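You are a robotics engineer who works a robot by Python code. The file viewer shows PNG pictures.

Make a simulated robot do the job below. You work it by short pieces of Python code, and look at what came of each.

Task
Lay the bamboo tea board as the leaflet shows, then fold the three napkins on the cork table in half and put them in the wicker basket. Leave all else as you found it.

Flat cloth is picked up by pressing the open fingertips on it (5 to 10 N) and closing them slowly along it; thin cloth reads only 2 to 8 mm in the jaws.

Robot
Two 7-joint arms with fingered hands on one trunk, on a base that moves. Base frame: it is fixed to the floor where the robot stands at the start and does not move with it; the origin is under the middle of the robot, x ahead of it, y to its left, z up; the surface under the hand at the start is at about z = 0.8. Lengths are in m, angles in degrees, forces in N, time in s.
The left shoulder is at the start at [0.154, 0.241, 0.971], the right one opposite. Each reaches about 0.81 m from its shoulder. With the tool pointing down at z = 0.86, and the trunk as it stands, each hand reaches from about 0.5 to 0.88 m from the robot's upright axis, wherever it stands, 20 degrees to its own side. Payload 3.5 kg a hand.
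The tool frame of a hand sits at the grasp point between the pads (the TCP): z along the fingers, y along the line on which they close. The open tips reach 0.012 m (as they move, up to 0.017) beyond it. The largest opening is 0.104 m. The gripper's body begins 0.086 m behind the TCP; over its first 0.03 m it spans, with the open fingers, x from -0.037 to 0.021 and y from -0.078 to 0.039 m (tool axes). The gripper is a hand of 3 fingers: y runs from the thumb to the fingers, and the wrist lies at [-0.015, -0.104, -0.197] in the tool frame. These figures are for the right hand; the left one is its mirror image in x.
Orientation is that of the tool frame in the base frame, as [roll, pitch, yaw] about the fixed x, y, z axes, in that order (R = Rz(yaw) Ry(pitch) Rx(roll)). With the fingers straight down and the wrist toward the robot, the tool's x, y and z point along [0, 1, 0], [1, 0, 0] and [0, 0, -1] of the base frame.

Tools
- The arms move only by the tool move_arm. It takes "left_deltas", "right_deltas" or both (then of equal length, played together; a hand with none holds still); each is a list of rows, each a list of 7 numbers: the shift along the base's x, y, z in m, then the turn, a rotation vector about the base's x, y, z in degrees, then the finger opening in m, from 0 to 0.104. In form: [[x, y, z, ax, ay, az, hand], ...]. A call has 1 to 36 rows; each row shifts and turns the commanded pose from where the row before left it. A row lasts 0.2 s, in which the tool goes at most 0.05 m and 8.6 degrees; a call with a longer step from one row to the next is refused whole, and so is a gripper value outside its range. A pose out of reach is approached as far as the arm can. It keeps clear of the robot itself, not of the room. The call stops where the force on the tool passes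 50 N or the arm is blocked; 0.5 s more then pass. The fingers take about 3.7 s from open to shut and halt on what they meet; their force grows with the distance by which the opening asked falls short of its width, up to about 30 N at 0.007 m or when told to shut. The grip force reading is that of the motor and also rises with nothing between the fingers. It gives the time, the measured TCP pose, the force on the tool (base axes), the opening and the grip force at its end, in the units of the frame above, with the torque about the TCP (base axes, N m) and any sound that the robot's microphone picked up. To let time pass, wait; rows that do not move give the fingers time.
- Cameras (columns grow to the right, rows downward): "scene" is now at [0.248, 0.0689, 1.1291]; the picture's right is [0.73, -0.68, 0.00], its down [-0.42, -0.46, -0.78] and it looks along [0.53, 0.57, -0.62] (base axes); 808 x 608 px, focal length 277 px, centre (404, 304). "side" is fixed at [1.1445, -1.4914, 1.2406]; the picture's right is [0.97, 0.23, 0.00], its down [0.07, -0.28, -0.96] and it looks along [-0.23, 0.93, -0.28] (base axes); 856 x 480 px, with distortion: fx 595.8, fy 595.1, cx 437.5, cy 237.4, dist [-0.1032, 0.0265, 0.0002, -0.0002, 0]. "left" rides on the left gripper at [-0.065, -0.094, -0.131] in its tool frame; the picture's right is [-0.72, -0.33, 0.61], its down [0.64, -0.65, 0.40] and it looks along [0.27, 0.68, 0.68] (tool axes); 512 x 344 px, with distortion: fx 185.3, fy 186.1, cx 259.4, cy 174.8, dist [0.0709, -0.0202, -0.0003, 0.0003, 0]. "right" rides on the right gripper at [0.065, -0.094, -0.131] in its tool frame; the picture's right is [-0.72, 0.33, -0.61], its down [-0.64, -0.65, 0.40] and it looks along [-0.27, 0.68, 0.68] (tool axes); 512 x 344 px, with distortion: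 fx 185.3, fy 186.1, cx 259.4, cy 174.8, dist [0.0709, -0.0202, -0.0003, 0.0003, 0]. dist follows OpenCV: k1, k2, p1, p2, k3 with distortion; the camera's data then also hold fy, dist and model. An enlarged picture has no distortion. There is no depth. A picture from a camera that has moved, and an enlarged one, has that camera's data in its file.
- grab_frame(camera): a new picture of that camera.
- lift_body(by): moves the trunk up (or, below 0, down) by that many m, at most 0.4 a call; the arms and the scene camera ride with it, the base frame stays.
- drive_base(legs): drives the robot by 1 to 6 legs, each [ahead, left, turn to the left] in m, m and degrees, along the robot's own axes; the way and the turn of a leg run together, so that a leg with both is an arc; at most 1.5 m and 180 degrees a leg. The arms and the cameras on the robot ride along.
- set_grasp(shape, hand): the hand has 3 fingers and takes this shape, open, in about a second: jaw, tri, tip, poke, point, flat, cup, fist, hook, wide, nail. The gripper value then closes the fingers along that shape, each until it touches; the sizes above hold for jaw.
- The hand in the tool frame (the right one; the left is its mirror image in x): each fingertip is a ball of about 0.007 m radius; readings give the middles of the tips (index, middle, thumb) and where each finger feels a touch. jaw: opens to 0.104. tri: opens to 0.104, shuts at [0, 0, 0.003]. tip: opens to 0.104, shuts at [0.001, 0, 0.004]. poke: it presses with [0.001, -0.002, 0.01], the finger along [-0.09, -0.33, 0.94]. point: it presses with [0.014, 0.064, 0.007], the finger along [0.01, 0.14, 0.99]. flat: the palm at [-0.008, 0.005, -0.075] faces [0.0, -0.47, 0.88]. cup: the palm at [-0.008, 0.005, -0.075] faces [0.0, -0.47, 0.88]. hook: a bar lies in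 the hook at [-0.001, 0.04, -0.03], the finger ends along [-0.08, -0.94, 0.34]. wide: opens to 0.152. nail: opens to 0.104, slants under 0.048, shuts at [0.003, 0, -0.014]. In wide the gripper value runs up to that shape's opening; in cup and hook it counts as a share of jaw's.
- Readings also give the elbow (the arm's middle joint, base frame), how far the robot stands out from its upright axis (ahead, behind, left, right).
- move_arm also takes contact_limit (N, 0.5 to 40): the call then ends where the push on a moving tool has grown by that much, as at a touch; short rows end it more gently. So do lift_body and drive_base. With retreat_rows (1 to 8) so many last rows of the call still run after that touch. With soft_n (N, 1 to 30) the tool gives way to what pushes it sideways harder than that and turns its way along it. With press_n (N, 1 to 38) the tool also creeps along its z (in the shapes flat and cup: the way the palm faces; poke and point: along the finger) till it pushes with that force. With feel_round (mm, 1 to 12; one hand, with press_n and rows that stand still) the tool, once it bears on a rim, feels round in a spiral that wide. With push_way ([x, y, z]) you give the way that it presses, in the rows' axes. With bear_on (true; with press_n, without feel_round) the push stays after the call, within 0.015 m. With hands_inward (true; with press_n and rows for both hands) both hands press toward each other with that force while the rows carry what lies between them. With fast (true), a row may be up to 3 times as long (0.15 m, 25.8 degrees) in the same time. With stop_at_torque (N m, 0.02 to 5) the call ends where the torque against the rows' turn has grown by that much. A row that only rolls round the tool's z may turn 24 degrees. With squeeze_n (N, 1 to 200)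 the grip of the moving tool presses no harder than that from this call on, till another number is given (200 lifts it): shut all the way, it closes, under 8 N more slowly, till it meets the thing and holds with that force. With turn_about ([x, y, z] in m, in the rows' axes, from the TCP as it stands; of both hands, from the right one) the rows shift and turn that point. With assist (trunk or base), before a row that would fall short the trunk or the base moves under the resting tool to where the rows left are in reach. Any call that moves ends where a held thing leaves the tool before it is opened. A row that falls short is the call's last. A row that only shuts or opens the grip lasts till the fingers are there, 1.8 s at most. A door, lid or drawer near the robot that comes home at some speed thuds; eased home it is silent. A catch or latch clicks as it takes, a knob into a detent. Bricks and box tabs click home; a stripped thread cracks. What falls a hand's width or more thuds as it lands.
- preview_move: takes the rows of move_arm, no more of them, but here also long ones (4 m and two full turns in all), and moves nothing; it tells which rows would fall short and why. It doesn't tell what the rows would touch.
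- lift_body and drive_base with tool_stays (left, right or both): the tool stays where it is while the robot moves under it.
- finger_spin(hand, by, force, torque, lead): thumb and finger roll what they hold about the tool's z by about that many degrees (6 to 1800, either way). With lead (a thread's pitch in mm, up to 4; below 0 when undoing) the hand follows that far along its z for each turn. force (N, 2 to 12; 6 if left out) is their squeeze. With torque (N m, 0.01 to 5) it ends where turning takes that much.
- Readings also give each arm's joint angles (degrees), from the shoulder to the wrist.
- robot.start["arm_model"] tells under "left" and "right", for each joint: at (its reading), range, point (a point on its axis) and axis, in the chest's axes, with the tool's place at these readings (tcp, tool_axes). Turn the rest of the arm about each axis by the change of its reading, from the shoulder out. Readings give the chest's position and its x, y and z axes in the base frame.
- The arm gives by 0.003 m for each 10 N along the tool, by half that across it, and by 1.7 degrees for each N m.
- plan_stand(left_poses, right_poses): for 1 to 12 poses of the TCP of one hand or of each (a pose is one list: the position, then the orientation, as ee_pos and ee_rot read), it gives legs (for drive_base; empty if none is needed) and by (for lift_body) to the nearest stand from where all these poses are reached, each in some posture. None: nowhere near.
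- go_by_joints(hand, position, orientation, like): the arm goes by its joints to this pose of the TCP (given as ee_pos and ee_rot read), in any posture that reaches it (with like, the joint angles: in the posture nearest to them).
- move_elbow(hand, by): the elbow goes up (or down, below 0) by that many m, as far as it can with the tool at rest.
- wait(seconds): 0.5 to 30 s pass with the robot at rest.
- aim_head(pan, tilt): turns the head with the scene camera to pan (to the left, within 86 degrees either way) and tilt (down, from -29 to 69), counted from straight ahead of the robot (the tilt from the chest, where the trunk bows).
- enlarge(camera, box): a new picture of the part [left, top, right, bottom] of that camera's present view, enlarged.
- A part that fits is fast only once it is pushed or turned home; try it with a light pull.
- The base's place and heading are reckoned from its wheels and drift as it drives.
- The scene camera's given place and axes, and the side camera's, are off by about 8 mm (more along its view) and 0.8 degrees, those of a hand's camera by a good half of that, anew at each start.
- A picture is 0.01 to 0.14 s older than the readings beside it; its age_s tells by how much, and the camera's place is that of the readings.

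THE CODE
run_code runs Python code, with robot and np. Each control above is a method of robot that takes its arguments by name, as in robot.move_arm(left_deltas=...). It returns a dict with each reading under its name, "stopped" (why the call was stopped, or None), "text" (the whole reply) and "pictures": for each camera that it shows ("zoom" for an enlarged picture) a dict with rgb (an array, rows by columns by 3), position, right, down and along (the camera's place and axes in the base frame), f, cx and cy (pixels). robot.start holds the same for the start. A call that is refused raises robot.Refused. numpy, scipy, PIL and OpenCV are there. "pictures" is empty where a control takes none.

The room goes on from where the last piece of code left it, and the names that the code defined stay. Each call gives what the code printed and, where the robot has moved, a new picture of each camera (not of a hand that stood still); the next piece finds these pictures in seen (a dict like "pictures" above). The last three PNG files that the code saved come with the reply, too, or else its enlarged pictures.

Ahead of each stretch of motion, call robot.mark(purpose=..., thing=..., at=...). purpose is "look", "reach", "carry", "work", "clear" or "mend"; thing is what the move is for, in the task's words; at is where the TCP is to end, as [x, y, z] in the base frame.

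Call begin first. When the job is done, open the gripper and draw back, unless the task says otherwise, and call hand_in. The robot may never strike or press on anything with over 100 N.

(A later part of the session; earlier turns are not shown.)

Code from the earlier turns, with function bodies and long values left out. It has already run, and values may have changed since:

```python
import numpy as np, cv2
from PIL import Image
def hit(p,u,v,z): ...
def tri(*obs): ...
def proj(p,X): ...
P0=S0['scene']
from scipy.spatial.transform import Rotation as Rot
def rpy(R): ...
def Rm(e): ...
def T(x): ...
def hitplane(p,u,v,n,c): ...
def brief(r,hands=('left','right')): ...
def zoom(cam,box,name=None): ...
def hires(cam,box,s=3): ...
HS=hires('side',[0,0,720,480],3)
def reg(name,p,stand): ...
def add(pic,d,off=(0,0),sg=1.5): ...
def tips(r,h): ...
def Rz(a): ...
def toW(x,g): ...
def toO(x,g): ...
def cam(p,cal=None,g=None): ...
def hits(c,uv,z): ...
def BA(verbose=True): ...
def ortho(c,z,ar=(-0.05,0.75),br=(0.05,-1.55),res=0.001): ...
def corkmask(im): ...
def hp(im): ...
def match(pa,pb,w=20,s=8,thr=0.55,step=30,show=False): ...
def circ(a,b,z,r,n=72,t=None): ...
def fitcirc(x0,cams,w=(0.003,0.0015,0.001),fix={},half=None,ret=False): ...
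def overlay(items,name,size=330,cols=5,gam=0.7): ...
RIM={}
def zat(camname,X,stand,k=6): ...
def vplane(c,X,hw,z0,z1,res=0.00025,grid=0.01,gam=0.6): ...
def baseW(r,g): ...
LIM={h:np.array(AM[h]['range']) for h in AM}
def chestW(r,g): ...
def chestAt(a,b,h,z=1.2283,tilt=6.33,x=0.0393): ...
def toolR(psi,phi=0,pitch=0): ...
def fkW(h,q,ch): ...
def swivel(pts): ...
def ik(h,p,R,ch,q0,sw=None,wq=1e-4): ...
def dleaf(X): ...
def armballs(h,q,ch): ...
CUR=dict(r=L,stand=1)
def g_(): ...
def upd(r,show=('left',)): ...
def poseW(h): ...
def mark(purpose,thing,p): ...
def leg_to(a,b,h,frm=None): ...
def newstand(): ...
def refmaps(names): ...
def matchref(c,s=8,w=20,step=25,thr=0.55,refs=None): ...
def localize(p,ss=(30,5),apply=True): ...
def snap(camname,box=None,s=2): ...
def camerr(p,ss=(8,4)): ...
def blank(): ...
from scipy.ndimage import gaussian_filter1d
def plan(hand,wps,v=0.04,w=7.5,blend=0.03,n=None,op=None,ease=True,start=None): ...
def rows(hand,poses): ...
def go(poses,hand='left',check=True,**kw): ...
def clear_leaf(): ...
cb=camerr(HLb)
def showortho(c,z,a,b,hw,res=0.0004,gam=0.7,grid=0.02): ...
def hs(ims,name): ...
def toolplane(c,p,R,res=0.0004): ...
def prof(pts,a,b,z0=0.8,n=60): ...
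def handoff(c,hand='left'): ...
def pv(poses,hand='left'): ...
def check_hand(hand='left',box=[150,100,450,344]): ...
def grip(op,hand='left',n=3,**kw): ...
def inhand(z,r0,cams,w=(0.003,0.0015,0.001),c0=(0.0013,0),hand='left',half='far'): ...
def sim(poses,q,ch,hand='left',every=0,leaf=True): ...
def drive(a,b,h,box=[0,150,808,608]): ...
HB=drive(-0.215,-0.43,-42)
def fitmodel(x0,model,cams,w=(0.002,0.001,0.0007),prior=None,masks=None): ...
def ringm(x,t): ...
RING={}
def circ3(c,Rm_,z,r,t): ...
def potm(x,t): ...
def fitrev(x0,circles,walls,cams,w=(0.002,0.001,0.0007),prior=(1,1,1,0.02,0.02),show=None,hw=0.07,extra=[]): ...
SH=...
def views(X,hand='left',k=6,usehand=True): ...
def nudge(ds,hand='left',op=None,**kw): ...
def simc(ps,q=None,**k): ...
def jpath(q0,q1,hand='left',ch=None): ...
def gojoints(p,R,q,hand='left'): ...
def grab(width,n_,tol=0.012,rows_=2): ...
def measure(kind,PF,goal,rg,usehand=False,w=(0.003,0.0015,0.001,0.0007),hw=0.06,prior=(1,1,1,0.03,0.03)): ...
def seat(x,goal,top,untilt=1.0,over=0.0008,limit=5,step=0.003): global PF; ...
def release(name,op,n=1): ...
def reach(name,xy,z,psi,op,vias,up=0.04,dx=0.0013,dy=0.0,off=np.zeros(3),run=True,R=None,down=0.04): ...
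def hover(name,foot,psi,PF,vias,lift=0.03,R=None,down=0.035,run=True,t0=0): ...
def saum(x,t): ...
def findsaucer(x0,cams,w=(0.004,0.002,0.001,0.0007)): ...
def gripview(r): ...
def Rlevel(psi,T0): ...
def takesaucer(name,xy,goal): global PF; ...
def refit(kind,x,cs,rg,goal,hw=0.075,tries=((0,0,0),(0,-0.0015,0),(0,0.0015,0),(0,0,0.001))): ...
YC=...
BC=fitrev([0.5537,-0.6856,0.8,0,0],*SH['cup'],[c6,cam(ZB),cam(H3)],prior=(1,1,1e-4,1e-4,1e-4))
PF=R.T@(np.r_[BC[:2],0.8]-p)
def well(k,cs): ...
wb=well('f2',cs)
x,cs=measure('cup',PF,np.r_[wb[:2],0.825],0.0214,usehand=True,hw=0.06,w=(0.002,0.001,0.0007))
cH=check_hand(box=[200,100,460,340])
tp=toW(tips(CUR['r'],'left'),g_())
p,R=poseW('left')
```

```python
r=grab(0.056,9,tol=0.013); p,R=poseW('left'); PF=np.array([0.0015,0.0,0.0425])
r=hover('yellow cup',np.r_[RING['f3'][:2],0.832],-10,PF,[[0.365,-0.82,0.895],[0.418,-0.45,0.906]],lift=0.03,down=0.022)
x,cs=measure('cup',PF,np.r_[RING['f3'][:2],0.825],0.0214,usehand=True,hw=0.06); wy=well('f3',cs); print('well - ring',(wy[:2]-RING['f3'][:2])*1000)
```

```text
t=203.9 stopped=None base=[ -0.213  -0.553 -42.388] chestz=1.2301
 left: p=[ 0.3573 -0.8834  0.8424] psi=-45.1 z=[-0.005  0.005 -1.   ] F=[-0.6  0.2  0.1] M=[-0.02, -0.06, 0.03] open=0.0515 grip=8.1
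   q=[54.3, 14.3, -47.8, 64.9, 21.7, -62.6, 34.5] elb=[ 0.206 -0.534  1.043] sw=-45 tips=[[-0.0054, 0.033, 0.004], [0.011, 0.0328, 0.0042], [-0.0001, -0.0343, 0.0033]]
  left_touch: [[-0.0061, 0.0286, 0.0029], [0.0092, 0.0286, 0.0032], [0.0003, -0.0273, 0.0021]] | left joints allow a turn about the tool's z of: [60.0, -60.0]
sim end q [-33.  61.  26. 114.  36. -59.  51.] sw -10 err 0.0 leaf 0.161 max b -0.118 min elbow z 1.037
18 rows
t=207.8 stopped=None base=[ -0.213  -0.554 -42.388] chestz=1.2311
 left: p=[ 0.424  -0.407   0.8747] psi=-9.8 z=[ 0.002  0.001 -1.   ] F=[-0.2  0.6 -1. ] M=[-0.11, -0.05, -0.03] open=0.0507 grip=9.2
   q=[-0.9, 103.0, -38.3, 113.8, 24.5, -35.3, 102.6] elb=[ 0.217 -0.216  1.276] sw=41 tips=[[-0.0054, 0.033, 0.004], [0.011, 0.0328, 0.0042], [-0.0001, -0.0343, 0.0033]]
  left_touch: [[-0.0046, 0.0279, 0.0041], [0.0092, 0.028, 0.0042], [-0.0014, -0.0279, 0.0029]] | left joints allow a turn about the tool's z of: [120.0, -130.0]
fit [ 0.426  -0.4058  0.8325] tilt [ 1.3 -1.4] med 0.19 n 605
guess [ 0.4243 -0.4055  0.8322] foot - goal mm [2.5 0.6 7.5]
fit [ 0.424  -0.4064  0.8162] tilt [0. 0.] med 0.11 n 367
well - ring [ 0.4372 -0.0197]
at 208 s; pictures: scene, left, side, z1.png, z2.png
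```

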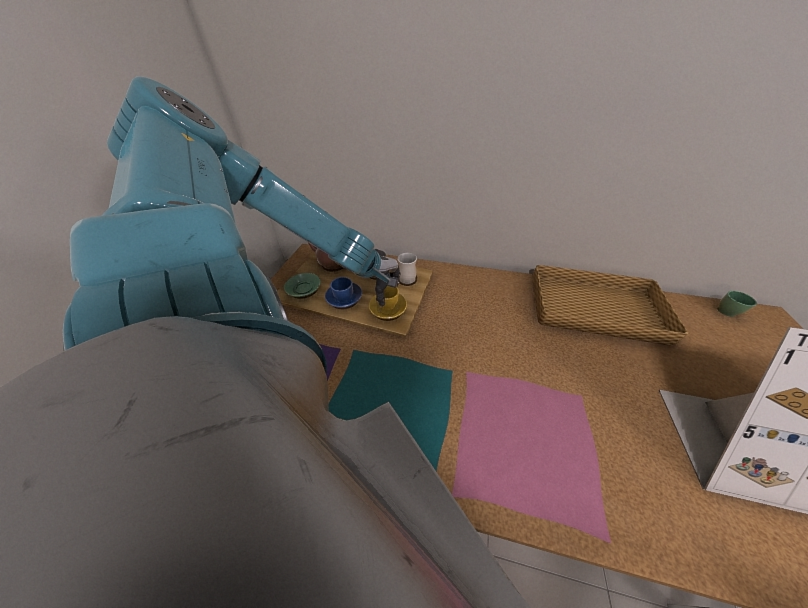

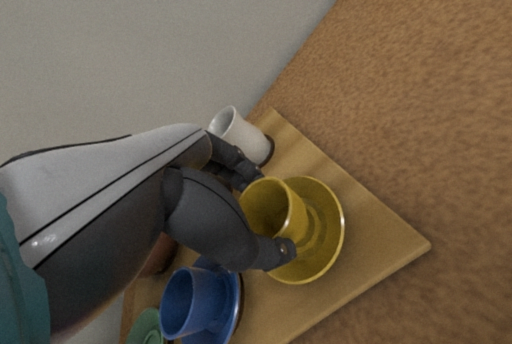

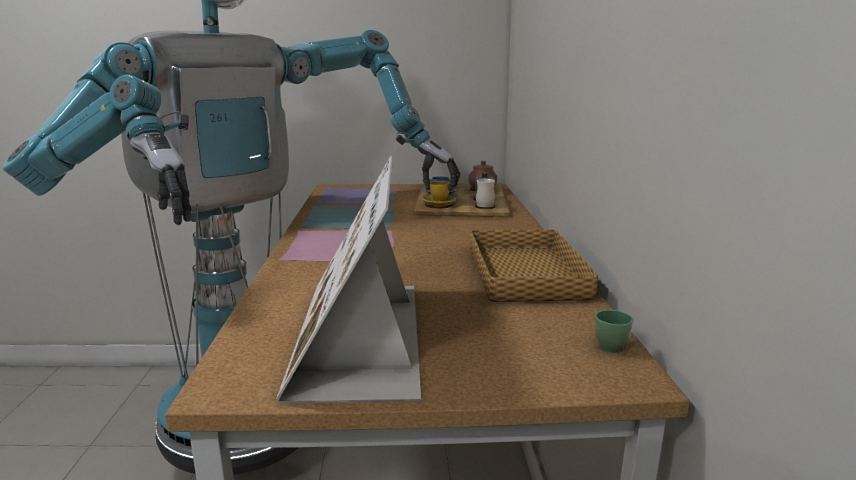

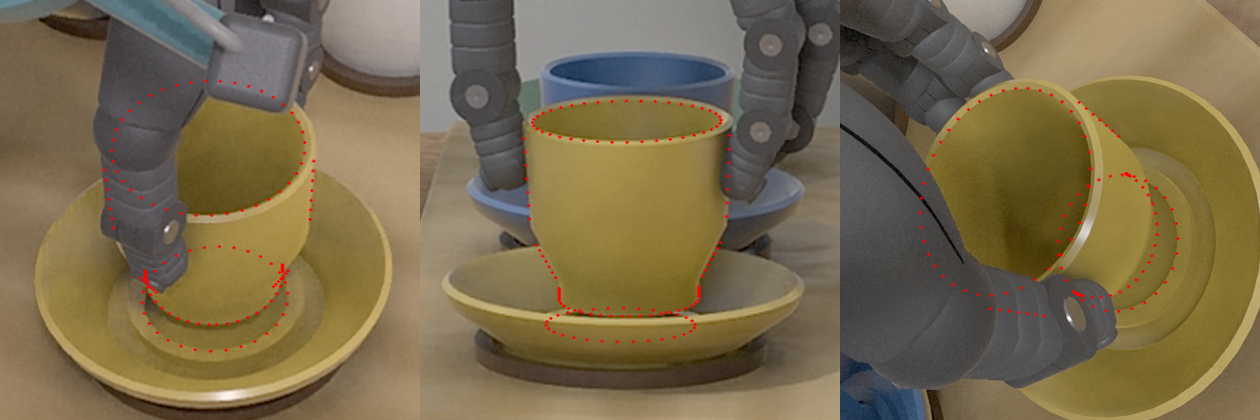

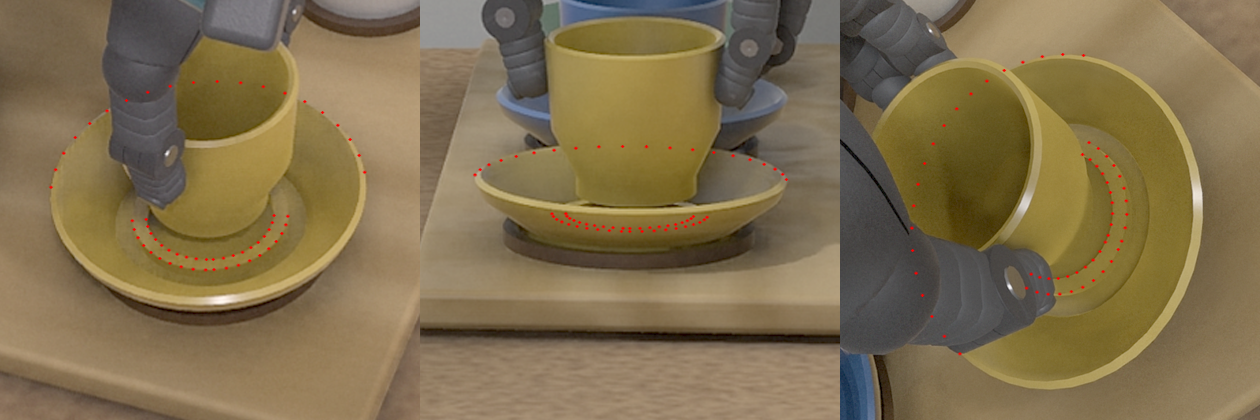

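```python
r=seat(x,np.r_[wy[:2],0.8215],0.825,untilt=0.7,limit=3.5,over=0.001,step=0.0022)
x,cs=measure('cup',PF,np.r_[wy[:2],0.825],0.0214,usehand=True,hw=0.06,w=(0.002,0.001,0.0007))
cS=cam(HS); print('corner from side',[hitplane(cS,1068+450,v+400,[0,1,0],bb) for v,bb in((60,0.10),(60,0.125))])
cb0=cam(dict(HB)); print('corner tri',tri((cS,1066+450,140+400),(cam(P0),392,205)))
print('wall gap',hit(cb,*proj(cb,[0.72,-1.3,0.8])[0],0.8))
Image.fromarray(showortho(cb,0.8,0.66,-1.33,0.08,res=0.0004,grid=0.01)).save('z2.png')
chG=chestAt(-0.21,-1.285,-62)
for sw in(30,45,60):
    q=np.array([95,60,-120,50,60,-60,40.]); print('sw',sw)
    for P_ in([0.6413,-1.33,0.843],[0.635,-1.33,0.90],[0.60,-1.32,1.02],[0.55,-1.30,1.13]):
        q,e,pts=ik('left',np.array(P_),toolR(-8),chG,q,sw if P_[2]<0.85 else None); X,rr=armballs('left',q,chG); print('  ',P_,np.round(q),round(e,4),round(swivel(pts)),round((dleaf(X)-rr).min(),3))
```

```text
t=209.8 stopped=stopped in row 7 (left hand): the force on the tool changed by as much as was asked; the commanded pose now lies on the row's line, as far along as the tool got base=[ -0.213  -0.554 -42.388] chestz=1.2311
 left: p=[ 0.423  -0.4073  0.8661] psi=-9.8 z=[-0.017 -0.018 -1.   ] F=[-0.   0.7  0.5] M=[-0.09, -0.04, -0.03] open=0.0507 grip=9.1
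   q=[-1.2, 101.7, -38.4, 112.2, 25.1, -33.5, 101.8] elb=[ 0.217 -0.214  1.269] sw=41 tips=[[-0.0054, 0.033, 0.004], [0.0094, 0.033, 0.0037], [-0.0001, -0.0343, 0.0033]]
  left_touch: [[-0.0058, 0.0278, 0.0046], [0.0086, 0.0281, 0.0038], [-0.0004, -0.0288, 0.002]] | left joints allow a turn about the tool's z of: [110.0, -140.0] | stopped in row 7 (left hand): the force on the tool changed by as much as was asked; the commanded pose now lies on the row's line, as far along as the tool got
fit [ 0.4227 -0.408   0.8245] tilt [-1.9  1.5] med 0.3 n 492
guess [ 0.4242 -0.4069  0.8238] foot - goal mm [-1.2 -1.6 -0.5]
corner from side [array([0.7132, 0.1   , 0.8983]), array([0.7177, 0.125 , 0.8946])]
corner tri (array([0.717 , 0.1181, 0.787 ]), [0.0041, 0.0041])
wall gap [ 0.72 -1.3   0.8 ]
sw 30
   [0.6413, -1.33, 0.843] [  73.   73. -103.   51.   74.  -30.   53.] 0.0 30 0.062
   [0.635, -1.33, 0.9] [ 81.  81. -99.  63.  68. -40.  54.] 0.0 21 0.085
   [0.6, -1.32, 1.02] [ 91.  94. -86.  83.  63. -62.  51.] 0.0 2 0.107
   [0.55, -1.3, 1.13] [ 98.  99. -72.  95.  64. -84.  47.] 0.0 -14 0.114
sw 45
   [0.6413, -1.33, 0.843] [  91.   71. -133.   51.   85.  -23.   56.] 0.0 45 0.079
   [0.635, -1.33, 0.9] [ 104.   79. -129.   63.   73.  -35.   56.] 0.0 29 0.099
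   [0.6, -1.32, 1.02] [ 117.   94. -111.   83.   61.  -64.   50.] 0.0 -1 0.1
   [0.55, -1.3, 1.13] [126.  99. -95.  95.  60. -89.  45.] 0.0 -20 0.095
sw 60
   [0.6413, -1.33, 0.843] [  97.   68. -147.   51.   93.  -19.   56.] 0.0001 54 0.087
   [0.635, -1.33, 0.9] [ 115.   77. -146.   63.   77.  -32.   58.] 0.0 36 0.11
   [0.6, -1.32, 1.02] [ 130.   94. -123.   83.   60.  -65.   49.] 0.0 -2 0.095
   [0.55, -1.3, 1.13] [ 139.   99. -106.   95.   58.  -91.   43.] 0.0 -23 0.086
at 210 s; pictures: scene, left, side, z1.png, z2.png
```

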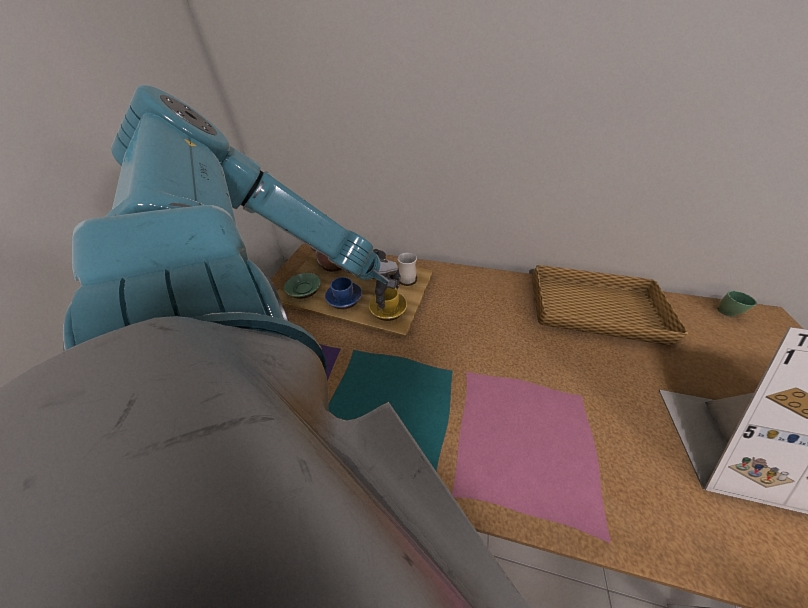

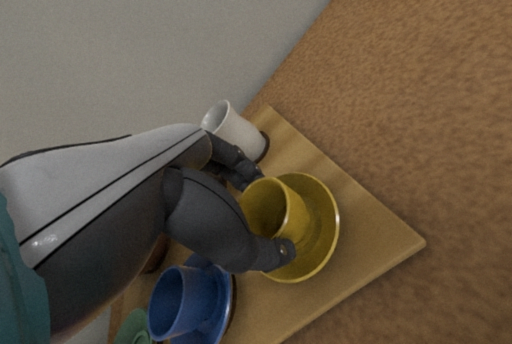

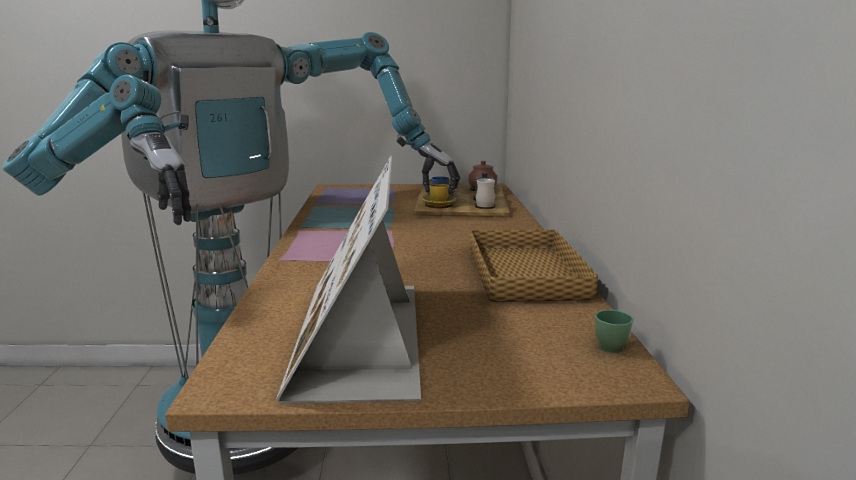

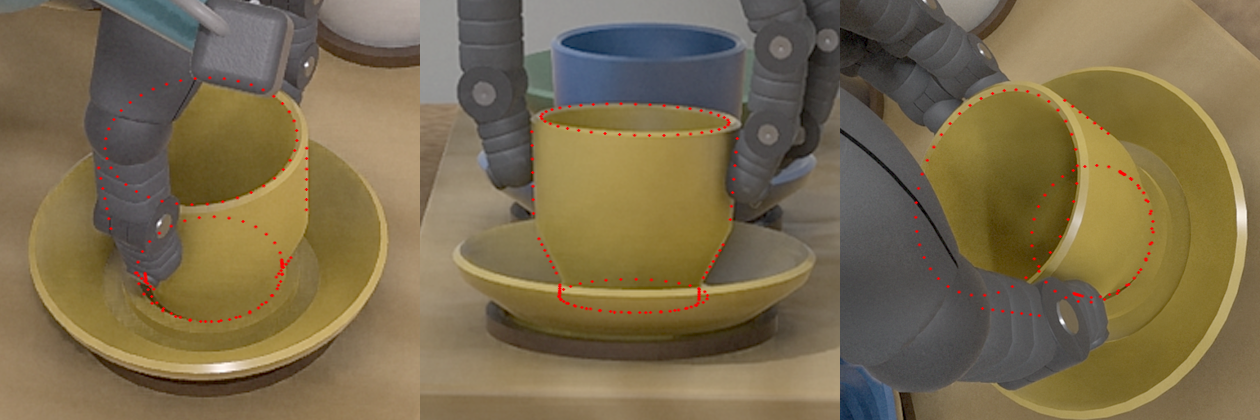

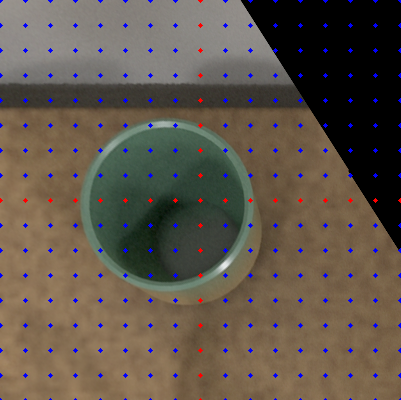

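```python
for nm,c_ in(('scene+side',cs[:2]),('all',cs),('hand+side',cs[1:])):
    print(nm); y=fitrev(x,*SH['cup'],c_,w=(0.0015,0.001,0.0006),prior=(1,1,1,0.05,0.05)); w_=well('f3',c_); print('   cup - well',np.round((y[:2]-w_[:2])*1000,1))
y=fitrev(x,*SH['cup'],cs[:2],w=(0.0015,0.001,0.0006),prior=(1,1,1,0.05,0.05),show='z2.png',hw=0.04,extra=[circ(*wy[:2],0.825,0.0214,30)])
```

```text
scene+side
fit [ 0.4234 -0.4088  0.825 ] tilt [-2.6  0.6] med 0.21 n 372
fit [ 0.4239 -0.4065  0.8162] tilt [ 0. -0.] med 0.13 n 212
   cup - well [-0.5 -2.3]
all
fit [ 0.422  -0.4086  0.825 ] tilt [-2.7  1.2] med 0.19 n 500
fit [ 0.4237 -0.4066  0.8165] tilt [ 0. -0.] med 0.17 n 310
   cup - well [-1.7 -2. ]
hand+side
fit [ 0.4226 -0.4087  0.8251] tilt [-2.7  0.8] med 0.18 n 332
fit [ 0.4233 -0.4069  0.817 ] tilt [0. 0.] med 0.28 n 214
   cup - well [-0.7 -1.8]
fit [ 0.4234 -0.4088  0.825 ] tilt [-2.6  0.6] med 0.21 n 372
at 210 s; pictures: z2.png
```

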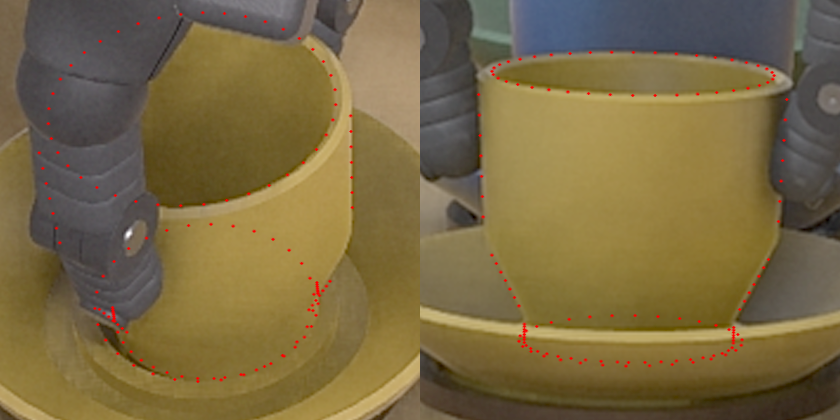

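```python
y[0]=0.4231; y[4]=np.radians(0.8); p,R=poseW('left'); Rc=Rot.from_rotvec([-y[3],-y[4],0]).as_matrix(); d=Rc@(p-y[:3]); R2=Rc@R; PF=R.T@(y[:3]-p)
mark('mend','yellow cup',np.r_[wy[:2],0.8215]+d)
ps=[(p+[0,0,0.0025],R,0.0),(np.r_[wy[:2],0.828]+d,R2,0.0),(np.r_[wy[:2],0.8275]+d,R2,0.0)]+[(np.r_[wy[:2],z]+d,R2,0.0) for z in(0.826,0.824,0.822,0.8205)]
r=go(ps,contact_limit=3.5,check=False)
x,cs=measure('cup',PF,np.r_[wy[:2],0.825],0.0214,usehand=True,hw=0.06,w=(0.002,0.001,0.0007))
```

```text
t=212.0 stopped=stopped in row 7 (left hand): the force on the tool changed by as much as was asked; the commanded pose now lies on the row's line, as far along as the tool got base=[ -0.213  -0.553 -42.388] chestz=1.2311
 left: p=[ 0.4227 -0.4069  0.863 ] psi=-9.8 z=[-0.004  0.026 -1.   ] F=[0.1 0.4 0.9] M=[-0.07, 0.03, -0.02] open=0.0507 grip=9.6
   q=[-2.1, 100.1, -36.3, 112.8, 25.5, -37.9, 99.0] elb=[ 0.218 -0.214  1.261] sw=38 tips=[[-0.0054, 0.033, 0.004], [0.0094, 0.033, 0.0037], [-0.0001, -0.0343, 0.0033]]
  left_touch: [[-0.006, 0.0286, 0.0037], [0.0094, 0.0282, 0.0044], [-0.0013, -0.0285, 0.0021]] | left joints allow a turn about the tool's z of: [110.0, -130.0] | stopped in row 7 (left hand): the force on the tool changed by as much as was asked; the commanded pose now lies on the row's line, as far along as the tool got
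fit [ 0.4242 -0.4063  0.822 ] tilt [ 0.3 -1.1] med 0.2 n 521
guess [ 0.4233 -0.4066  0.8219] foot - goal mm [ 0.3  0.  -3. ]
at 212 s; pictures: scene, left, side, z1.png
```

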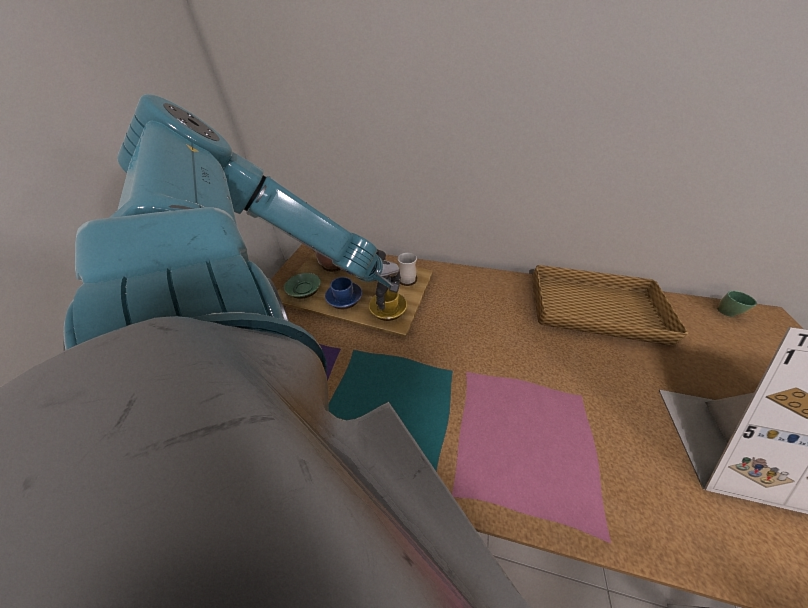

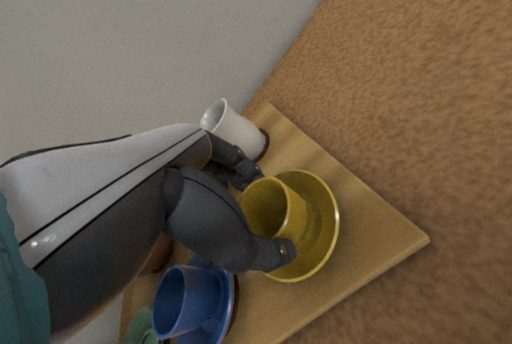

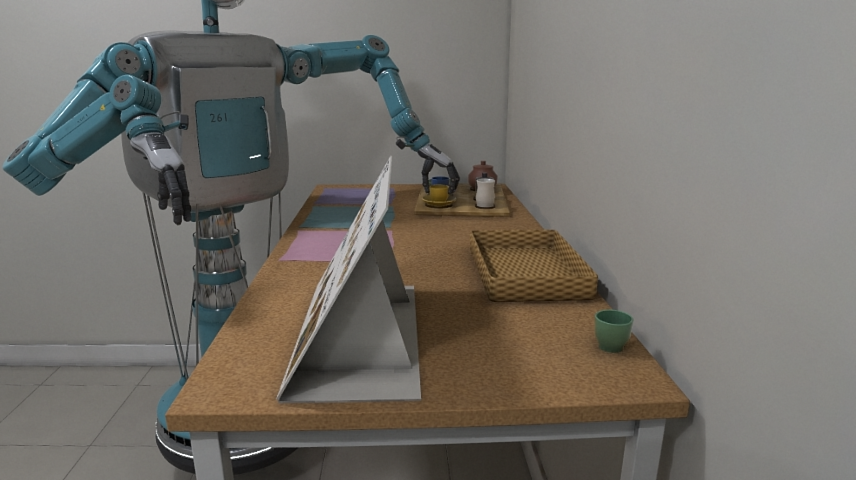

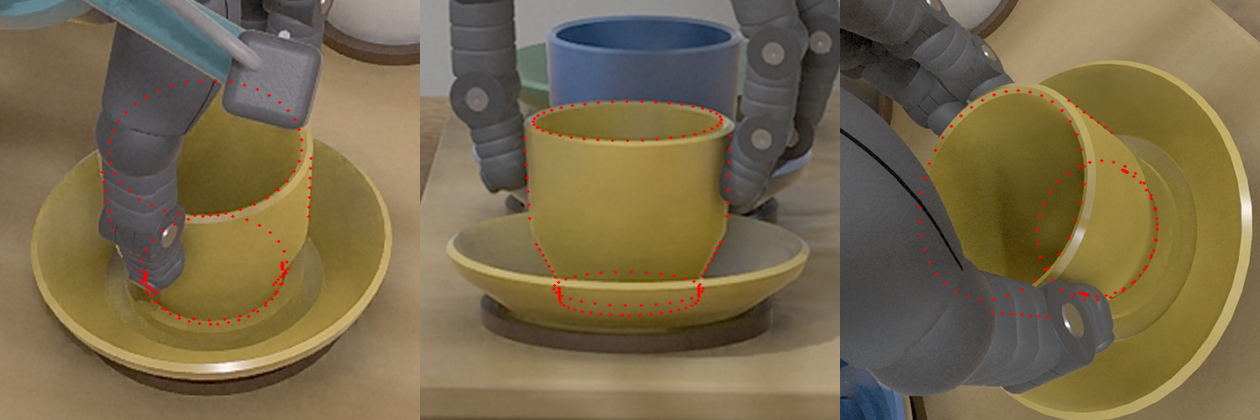

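```python
r=release('yellow cup',0.078)
P_=np.array([0.56,-1.31,1.05]); RG=toolR(-10); GC=RIM['gC']
for sw in(10,25,40):
    q,e,pts=ik('left',P_,RG,chG,[110,65,-110,80,60,-60,45],sw); print(sw,np.round(q),round(e,4),np.round(pts[3],2))
    ps=plan('left',[([0.635,-1.329,0.92],RG),([GC[0],GC[1],0.843],RG)],start=(P_,RG,0.08),v=[0.035,0.018]); sim(ps,q,chG)
    b0=baseW(CUR['r'],g_()); dR=Rz(np.radians(b0[2]+62)); Pn=np.array([b0[0],b0[1],0])+dR@(P_-[-0.21,-1.285,0]); Rn=dR@RG
    p,R=poseW('left'); q1=sim(plan('left',[(p+[0,0,0.06],R)]),CUR['r']['left_joint angles'],chestW(CUR['r'],g_())); print(Pn); jpath(q1,q)
blank()
```

```text
t=213.4 stopped=None base=[ -0.213  -0.553 -42.388] chestz=1.2311
 left: p=[ 0.4226 -0.4069  0.8627] psi=-9.8 z=[-0.004  0.026 -1.   ] F=[0.1 0.3 0.1] M=[-0.06, 0.03, -0.02] open=0.0787 grip=0.0
   q=[-2.2, 100.0, -36.2, 112.8, 25.6, -37.9, 98.9] elb=[ 0.218 -0.214  1.261] sw=38 tips=[[-0.0058, 0.0466, 0.0042], [0.0115, 0.0461, 0.0039], [0.0001, -0.0468, 0.0033]]
  left joints allow a turn about the tool's z of: [110.0, -130.0]
10 [ 56. 103. -55.  95.  68. -61.  56.] 0.0 [ 0.28 -1.06  1.27]
sim end q [ 48.  73. -62.  51.  65. -36.  44.] sw 13 err 0.0 leaf 0.034 max b -1.009 min elbow z 1.149
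sim end q [  1. 113. -38. 119.  33. -34. 101.] sw 45 err 0.0 leaf 0.567 max b -0.16 min elbow z 1.268
[ 0.5204 -0.3186  1.05  ]
   dev 0.019 tcp zmin 0.923 lowest 0.903 leaf 0.567 amax 0.59 mid [[0.47, -0.38, 0.96], [0.51, -0.35, 1.0], [0.52, -0.33, 1.03]]
25 [ 29. 111. -40.  95.  76. -50.  60.] 0.0 [ 0.28 -1.08  1.32]
sim end q [ 34.  69. -36.  51.  56. -41.  39.] sw -2 err 0.0 leaf 0.009 max b -1.023 min elbow z 1.126
sim end q [  1. 113. -38. 119.  33. -34. 101.] sw 45 err 0.0 leaf 0.567 max b -0.16 min elbow z 1.268
[ 0.5204 -0.3186  1.05  ]
   dev 0.017 tcp zmin 0.923 lowest 0.903 leaf 0.567 amax 0.59 mid [[0.47, -0.38, 0.96], [0.5, -0.36, 0.99], [0.51, -0.33, 1.02]]
40 [ 13. 119. -36.  95.  83. -38.  63.] 0.0 [ 0.27 -1.1   1.36]
sim end q [-66. 119.   0.  61.  87.  -7.  77.] sw 74 err 0.0166 leaf 0.109 max b -1.049 min elbow z 1.238
sim end q [  1. 113. -38. 119.  33. -34. 101.] sw 45 err 0.0 leaf 0.567 max b -0.16 min elbow z 1.268
[ 0.5204 -0.3186  1.05  ]
   dev 0.016 tcp zmin 0.923 lowest 0.903 leaf 0.567 amax 0.59 mid [[0.46, -0.38, 0.95], [0.49, -0.35, 0.98], [0.51, -0.33, 1.02]]
at 213 s; pictures: scene, left, side, z0.png
```

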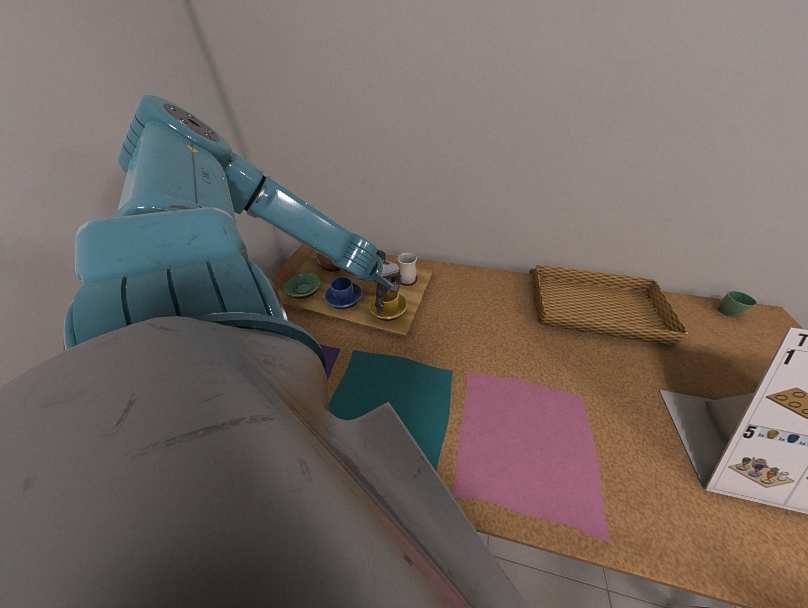

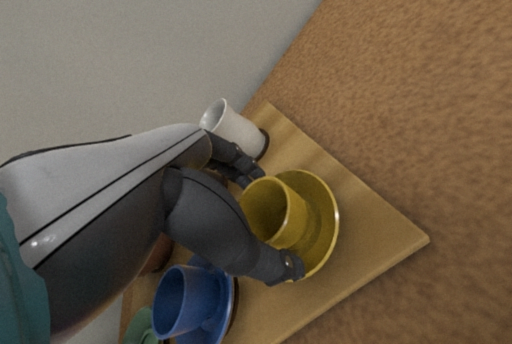

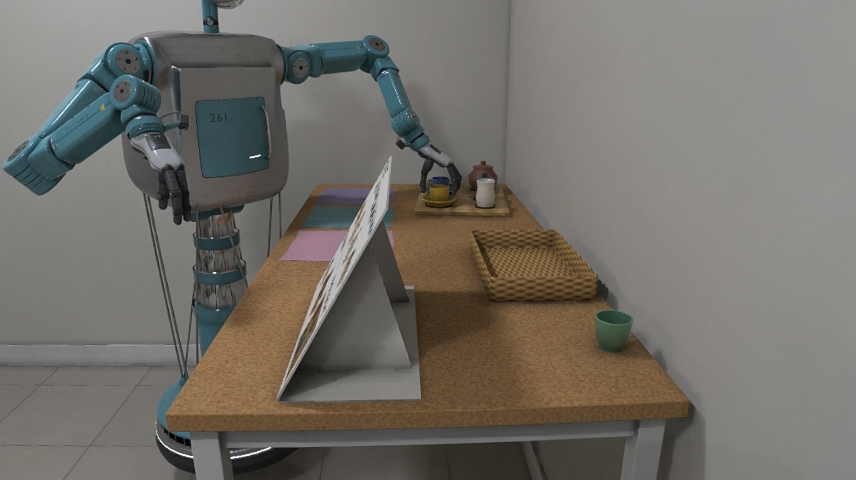

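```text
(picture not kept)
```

```python
def ikb(h,p,R,ch,q0,sw,lo={},hi={}):
    keep=LIM[h].copy()
    for i,v in lo.items(): LIM[h][i,0]=v
    for i,v in hi.items(): LIM[h][i,1]=v
    try: return ik(h,p,R,ch,q0,sw)
    finally: LIM[h][:]=keep
for hh,P_ in((-62,[0.59,-1.32,1.0]),(-56,[0.58,-1.32,1.0]),(-56,[0.58,-1.32,0.97])):
  chG=chestAt(-0.208,-1.275,hh); P_=np.array(P_)
  for sw in(25,40):
    q,e,pts=ikb('left',P_,RG,chG,[120,70,-130,70,70,-50,55],sw,lo={0:60,2:-140},hi={1:86}); print(hh,P_,sw,np.round(q),round(e,4),round(swivel(pts)),np.round(pts[3],2))
    ps=plan('left',[([0.636,-1.329,0.905],RG),([GC[0],GC[1],0.843],RG)],start=(P_,RG,0.08),v=[0.03,0.018]); sim(ps,q,chG)
    dR=Rz(np.radians(b0[2]-hh)); Pn=np.array([b0[0],b0[1],0])+dR@(P_-[-0.208,-1.275,0]); print('  ',Pn); jpath(q1,q)
blank()
```

```text
-62 [ 0.59 -1.32  1.  ] 25 [ 138.   86. -140.   77.   67.  -61.   51.] 0.016 8 [ 0.32 -1.11  1.24]
sim end q [  96.   68. -143.   51.   91.  -20.   54.] sw 51 err 0.0 leaf 0.085 max b -1.025 min elbow z 1.201
   [ 0.5535 -0.328   1.    ]
   dev 0.069 tcp zmin 0.921 lowest 0.902 leaf 0.567 amax 0.64 mid [[0.48, -0.33, 0.93], [0.5, -0.31, 0.92], [0.53, -0.33, 0.94]]
-62 [ 0.59 -1.32  1.  ] 40 [ 138.   86. -140.   77.   67.  -61.   51.] 0.016 8 [ 0.32 -1.11  1.24]
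sim end q [  96.   68. -143.   51.   91.  -20.   54.] sw 51 err 0.0 leaf 0.085 max b -1.025 min elbow z 1.201
   [ 0.5535 -0.328   1.    ]
   dev 0.069 tcp zmin 0.921 lowest 0.902 leaf 0.567 amax 0.64 mid [[0.48, -0.33, 0.93], [0.5, -0.31, 0.92], [0.53, -0.33, 0.94]]
-56 [ 0.58 -1.32  1.  ] 25 [ 135.   82. -140.   85.   64.  -56.   59.] 0.0002 12 [ 0.3  -1.08  1.25]
sim end q [  90.   58. -134.   44.   95.  -23.   47.] sw 47 err 0.0 leaf 0.071 max b -1.022 min elbow z 1.186
   [ 0.5631 -0.4118  1.    ]
   dev 0.064 tcp zmin 0.908 lowest 0.887 leaf 0.567 amax 0.64 mid [[0.46, -0.35, 0.92], [0.48, -0.36, 0.91], [0.52, -0.4, 0.93]]
-56 [ 0.58 -1.32  1.  ] 40 [ 135.   82. -140.   85.   65.  -56.   59.] 0.0003 12 [ 0.3  -1.08  1.25]
sim end q [  90.   58. -134.   44.   95.  -23.   47.] sw 47 err 0.0 leaf 0.071 max b -1.022 min elbow z 1.186
   [ 0.5631 -0.4118  1.    ]
   dev 0.064 tcp zmin 0.908 lowest 0.887 leaf 0.567 amax 0.64 mid [[0.46, -0.35, 0.92], [0.48, -0.36, 0.91], [0.52, -0.4, 0.93]]
-56 [ 0.58 -1.32  0.97] 25 [ 129.   81. -140.   84.   63.  -51.   63.] 0.0001 17 [ 0.31 -1.08  1.24]
sim end q [  89.   58. -133.   44.   95.  -23.   47.] sw 46 err 0.0 leaf 0.07 max b -1.029 min elbow z 1.185
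   [ 0.5631 -0.4118  0.97  ]
   dev 0.065 tcp zmin 0.892 lowest 0.87 leaf 0.567 amax 0.64 mid [[0.46, -0.35, 0.92], [0.48, -0.36, 0.89], [0.51, -0.4, 0.9]]
-56 [ 0.58 -1.32  0.97] 40 [ 129.   81. -140.   84.   63.  -51.   63.] 0.0003 17 [ 0.31 -1.08  1.24]
sim end q [  89.   58. -133.   44.   95.  -23.   47.] sw 46 err 0.0 leaf 0.07 max b -1.029 min elbow z 1.185
   [ 0.5631 -0.4118  0.97  ]
   dev 0.065 tcp zmin 0.891 lowest 0.869 leaf 0.567 amax 0.64 mid [[0.46, -0.35, 0.92], [0.48, -0.36, 0.89], [0.51, -0.4, 0.9]]
at 213 s; pictures: z0.png
```

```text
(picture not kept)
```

```python
hh=-60; SG=(-0.208,-1.275,hh); chG=chestAt(*SG); P_=np.array([0.575,-1.315,1.04])
q,e,pts=ikb('left',P_,RG,chG,[130,85,-125,85,62,-65,55],None,lo={0:129},hi={0:131}); print(np.round(q),round(e,4),round(swivel(pts)),np.round(pts[3],2)); qG=q
ps=plan('left',[([0.636,-1.329,0.905],RG),([GC[0],GC[1],0.843],RG)],start=(P_,RG,0.08),v=[0.03,0.018]); sim(ps,q,chG,every=2)
dR=Rz(np.radians(b0[2]-hh)); Pn=np.array([b0[0],b0[1],0])+dR@(P_-[SG[0],SG[1],0]); Rn=dR@RG; print(Pn)
p,R=poseW('left')
for top in([0.43,-0.40,0.99],[0.47,-0.39,1.02]):
    ps1=plan('left',[(p+[0,0,0.04],R),(top,toolR(0))],v=[0.02,0.04]); q1=simc(ps1); jpath(q1,qG)
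blank()
```

```text
[ 131.   94. -120.   90.   60.  -69.   51.] 0.0 -5 [ 0.3  -1.07  1.22]
    [ 0.58 -1.32  1.04] [ 131.   93. -121.   89.   60.  -69.   51.] -4 [ 0.3  -1.07  1.22]
    [ 0.59 -1.32  1.  ] [ 126.   90. -125.   84.   62.  -60.   53.] 4 [ 0.31 -1.08  1.22]
    [ 0.62 -1.32  0.95] [ 118.   83. -131.   74.   67.  -46.   55.] 18 [ 0.32 -1.11  1.23]
    [ 0.63 -1.33  0.9 ] [ 106.   75. -133.   62.   76.  -34.   55.] 31 [ 0.33 -1.15  1.22]
    [ 0.64 -1.33  0.87] [  97.   70. -133.   55.   82.  -27.   54.] 39 [ 0.33 -1.17  1.21]
    [ 0.64 -1.33  0.84] [  90.   67. -132.   50.   87.  -23.   52.] 44 [ 0.33 -1.19  1.19]
sim end q [  90.   66. -132.   49.   88.  -23.   52.] sw 44 err 0.0 leaf 0.076 max b -1.011 min elbow z 1.191
[ 0.5451 -0.3547  1.04  ]
sim end q [  5. 125. -37. 122.  48. -34. 103.] sw 50 err 0.0 leaf 0.563 max b -0.159 min elbow z 1.264
   dev 0.08 tcp zmin 0.99 lowest 0.971 leaf 0.563 amax 0.62 mid [[0.47, -0.32, 1.02], [0.49, -0.3, 1.0], [0.52, -0.32, 1.0]]
sim end q [ -2. 132. -35. 112.  64. -23.  93.] sw 58 err 0.0 leaf 0.568 max b -0.159 min elbow z 1.265
   dev 0.116 tcp zmin 0.989 lowest 0.969 leaf 0.581 amax 0.62 mid [[0.49, -0.28, 1.04], [0.5, -0.26, 1.01], [0.52, -0.31, 0.99]]
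at 213 s; pictures: z0.png
```

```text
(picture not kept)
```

```python
mark('clear','yellow cup',[0.43,-0.40,0.99])
r=go(plan('left',[(p+[0,0,0.04],R,0.078),([0.43,-0.40,0.99],toolR(0),0.078)],v=[0.02,0.04]))
mark('reach','green cup',[GC[0],GC[1],0.843]); jpath(r['left_joint angles'],qG)
r=gojoints(Pn,Rn,qG)
assert r['left_joint angles'][0]>100
b0=baseW(CUR['r'],g_()); l1=[0,0,round(float(hh-b0[2]),2)]; l2=leg_to(SG[0]-0.004,SG[1],hh,frm=[b0[0],b0[1],hh]); print(l1,l2)
r=robot.drive_base(legs=[l1,l2]); newstand(); CUR['r']=r; print(r['stopped'])
H=snap('scene',[0,150,808,608],2); localize(H); upd(CUR['r']); clear_leaf(); cH=check_hand(box=[200,20,512,344]); blank()
```

```text
t=215.2 stopped=None base=[ -0.213  -0.553 -42.388] chestz=1.2312
 left: p=[ 0.4302 -0.4002  0.9898] psi=-0.3 z=[ 0.005 -0.    -1.   ] F=[-0.6  1.  -1.2] M=[-0.12, -0.18, -0.06] open=0.0787 grip=0.0
   q=[4.8, 125.0, -37.4, 121.8, 47.4, -33.7, 103.7] elb=[ 0.188 -0.244  1.387] sw=50 tips=[[-0.0058, 0.0466, 0.0042], [0.0115, 0.0461, 0.0039], [0.0001, -0.0468, 0.0033]]
  left joints allow a turn about the tool's z of: [360.0, -160.0]
   dev 0.081 tcp zmin 0.99 lowest 0.971 leaf 0.563 amax 0.62 mid [[0.48, -0.32, 1.02], [0.49, -0.3, 1.0], [0.52, -0.32, 1.0]]
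t=219.4 stopped=None base=[ -0.213  -0.553 -42.388] chestz=1.2294
 left: p=[ 0.5451 -0.3548  1.0396] psi=7.6 z=[ 0.  0. -1.] F=[-0.3  0.4 -1.2] M=[-0.04, -0.11, -0.02] open=0.0787 grip=0.0
   q=[117.4, 94.0, -107.8, 91.1, 60.4, -68.7, 51.7] elb=[ 0.207 -0.2    1.221] sw=-3 tips=[[-0.0058, 0.0466, 0.0042], [0.0115, 0.0461, 0.0039], [0.0001, -0.0468, 0.0033]]
[0, 0, -17.61] [0.6255, -0.3596, 0.0]
None
localize n 20 inl 19 med 0.15 span [0.625 0.3  ] base [ -0.2038  -1.2733 -59.5152] change [0.0009 0.0044 0.0724]
t=224.6 stopped=None base=[ -0.204  -1.273 -59.515] chestz=1.2294
 left: p=[ 0.5749 -1.3104  1.0396] psi=-9.8 z=[-0.    -0.002 -1.   ] F=[-0.3  0.9 -0.4] M=[-0.11, -0.07, -0.05] open=0.0787 grip=0.1
   q=[117.3, 94.0, -107.7, 91.0, 60.4, -68.7, 51.7] elb=[ 0.299 -1.06   1.221] sw=-3 tips=[[-0.0058, 0.0466, 0.0042], [0.0115, 0.0461, 0.0039], [0.0001, -0.0468, 0.0033]]
leaflet room 0.102
camerr n 142 med 0.09 span [0.21 0.3 ] dpos mm [-0.3  0.7  0.4] drot [-0.14  0.08  0.03]
true-told mm [-0.5  0.4  0.2]
at 225 s; pictures: scene, right, left, side, z0.png
```

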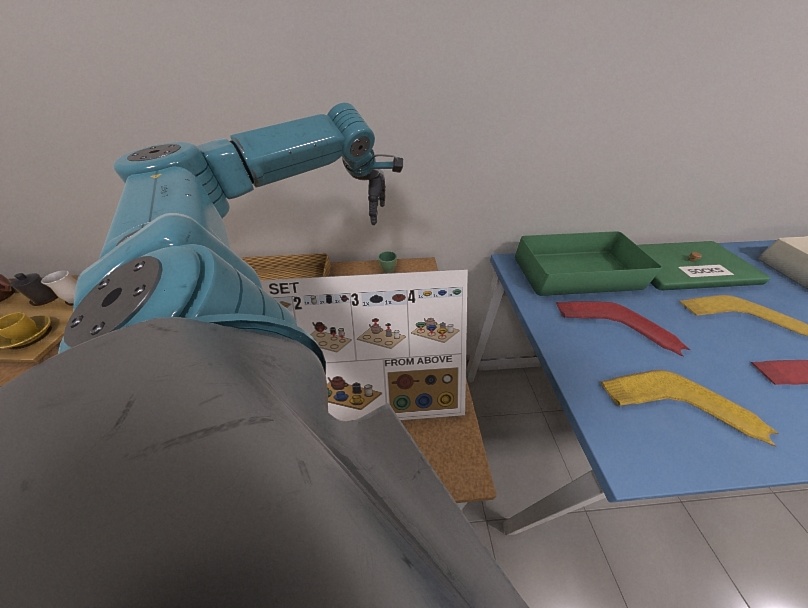

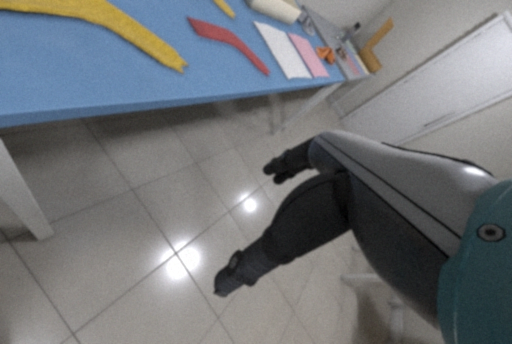

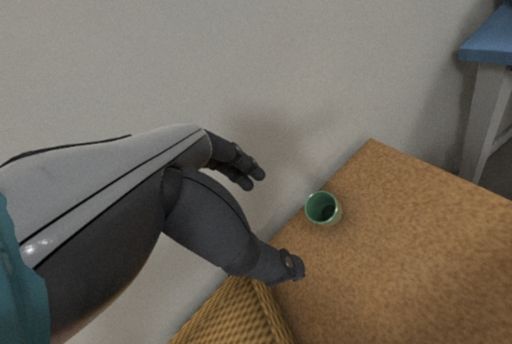

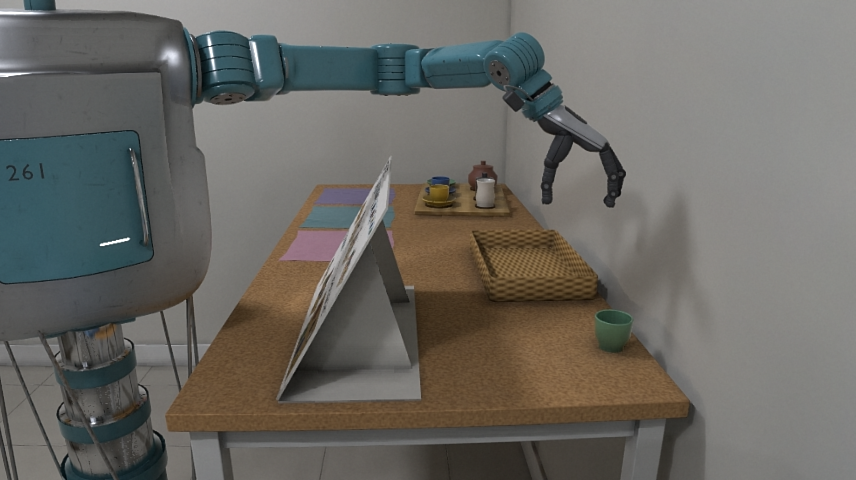

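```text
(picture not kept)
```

```python
p,R=poseW('left'); cz=cam(zat('side',p+[0,0,0.04],-1,5))
im=vplane(cz,p,0.11,1.0,1.16,res=0.0004,grid=0.01); hs([toolplane(cz,p,R)],'z1.png')
# the wall: the room's corner seen from the side camera and from the head at the board
Zc1=zat('side',[0.715,0.12,0.95],-1,6); c1=cam(Zc1); c2=cam(HB)
def vline(c,X,hw=25):
    out=[]
    for z in np.arange(0.9,1.2,0.03):
        u,v=proj(c,[X[0],X[1],z])[0]
        if not(8<v<c['rgb'].shape[0]-8): continue
        row=c['rgb'][int(v)-6:int(v)+6,int(u)-hw:int(u)+hw].astype(float).mean((0,2)); row=gaussian_filter1d(row,1.5); out.append((int(u)-hw+row.argmin()+0.5,v))
    return out
print([np.round(hitplane(c1,u,v,[0,1,0],0.12),4) for u,v in vline(c1,[0.716,0.12])])
Image.fromarray(Zc1['rgb']).resize((428,240)).save('z2.png')
sim(plan('left',[([0.636,-1.329,0.905],RG),([GC[0],GC[1],0.843],RG)],v=[0.03,0.018]),CUR['r']['left_joint angles'],chestW(CUR['r'],g_()))
```

```text
[array([0.7161, 0.12  , 0.9   ]), array([0.7162, 0.12  , 0.93  ]), array([0.7163, 0.12  , 0.96  ]), array([0.7164, 0.12  , 0.99  ]), array([0.7165, 0.12  , 1.02  ]), array([0.7165, 0.12  , 1.05  ]), array([0.7277, 0.12  , 1.08  ])]
sim end q [  85.   68. -121.   51.   80.  -26.   54.] sw 38 err 0.0 leaf 0.071 max b -1.006 min elbow z 1.186
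at 225 s; pictures: z1.png, z2.png
```

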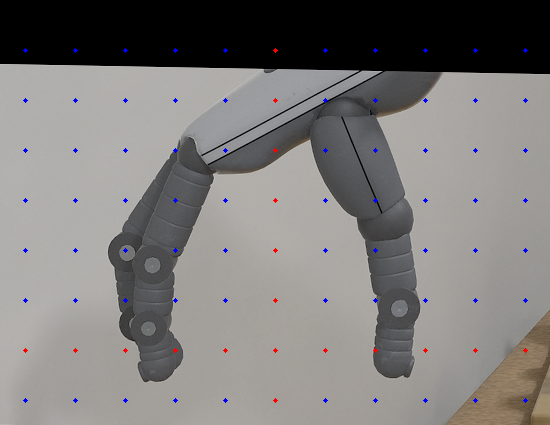

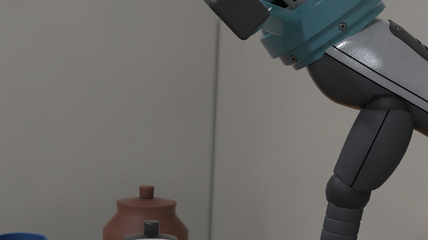

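```python
R=toolR(3,0,5); tgt=np.r_[GC[:2],0.8435]-R@[0.0015,0.0005,0]+[0.0005,-0.0004,0]
ps=plan('left',[(tgt+[-0.008,0.001,0.07],R,0.075),(tgt+[0,0,0.03],R,0.075),(tgt,R,0.075)],v=[0.03,0.02,0.014]); q=simc(ps)
X,rr=armballs('left',q,chestW(CUR['r'],g_())); assert (dleaf(X)-rr).min()>0.045
r=go(ps); clear_leaf()
cH=check_hand(box=[200,100,460,340]); tp=toW(tips(CUR['r'],'left'),g_()); p,R=poseW('left')
overlay([(cH,p,0.07,[tp,circ(*GC[:2],0.852,0.0295,40)]),(cam(zat('side',p,-1,5)),p,0.08,[tp])],'z1.png',size=400,gam=0.6)
```

```text
sim end q [  86.   67. -122.   57.   56.  -35.   88.] sw 37 err 0.0 leaf 0.072 max b -1.006 min elbow z 1.187
t=227.2 stopped=None base=[ -0.204  -1.273 -59.515] chestz=1.2292
 left: p=[ 0.6415 -1.3321  0.8438] psi=3.1 z=[ 0.087  0.003 -0.996] F=[-0.   0.7 -0.9] M=[-0.08, -0.07, -0.05] open=0.0762 grip=0.0
   q=[86.4, 67.2, -122.8, 56.8, 56.4, -35.3, 88.3] elb=[ 0.332 -1.186  1.188] sw=37 tips=[[-0.0062, 0.0454, 0.0046], [0.0104, 0.0459, 0.0041], [-0.0005, -0.0457, 0.0023]]
  left joints allow a turn about the tool's z of: [20.0, -40.0]
leaflet room 0.073
camerr n 33 med 0.07 span [0.1  0.26] dpos mm [-0.7 -0.3  0.4] drot [-0.04  0.    0.03]
true-told mm [-0.8 -0.4  0.4]
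at 227 s; pictures: scene, left, side, z1.png
```

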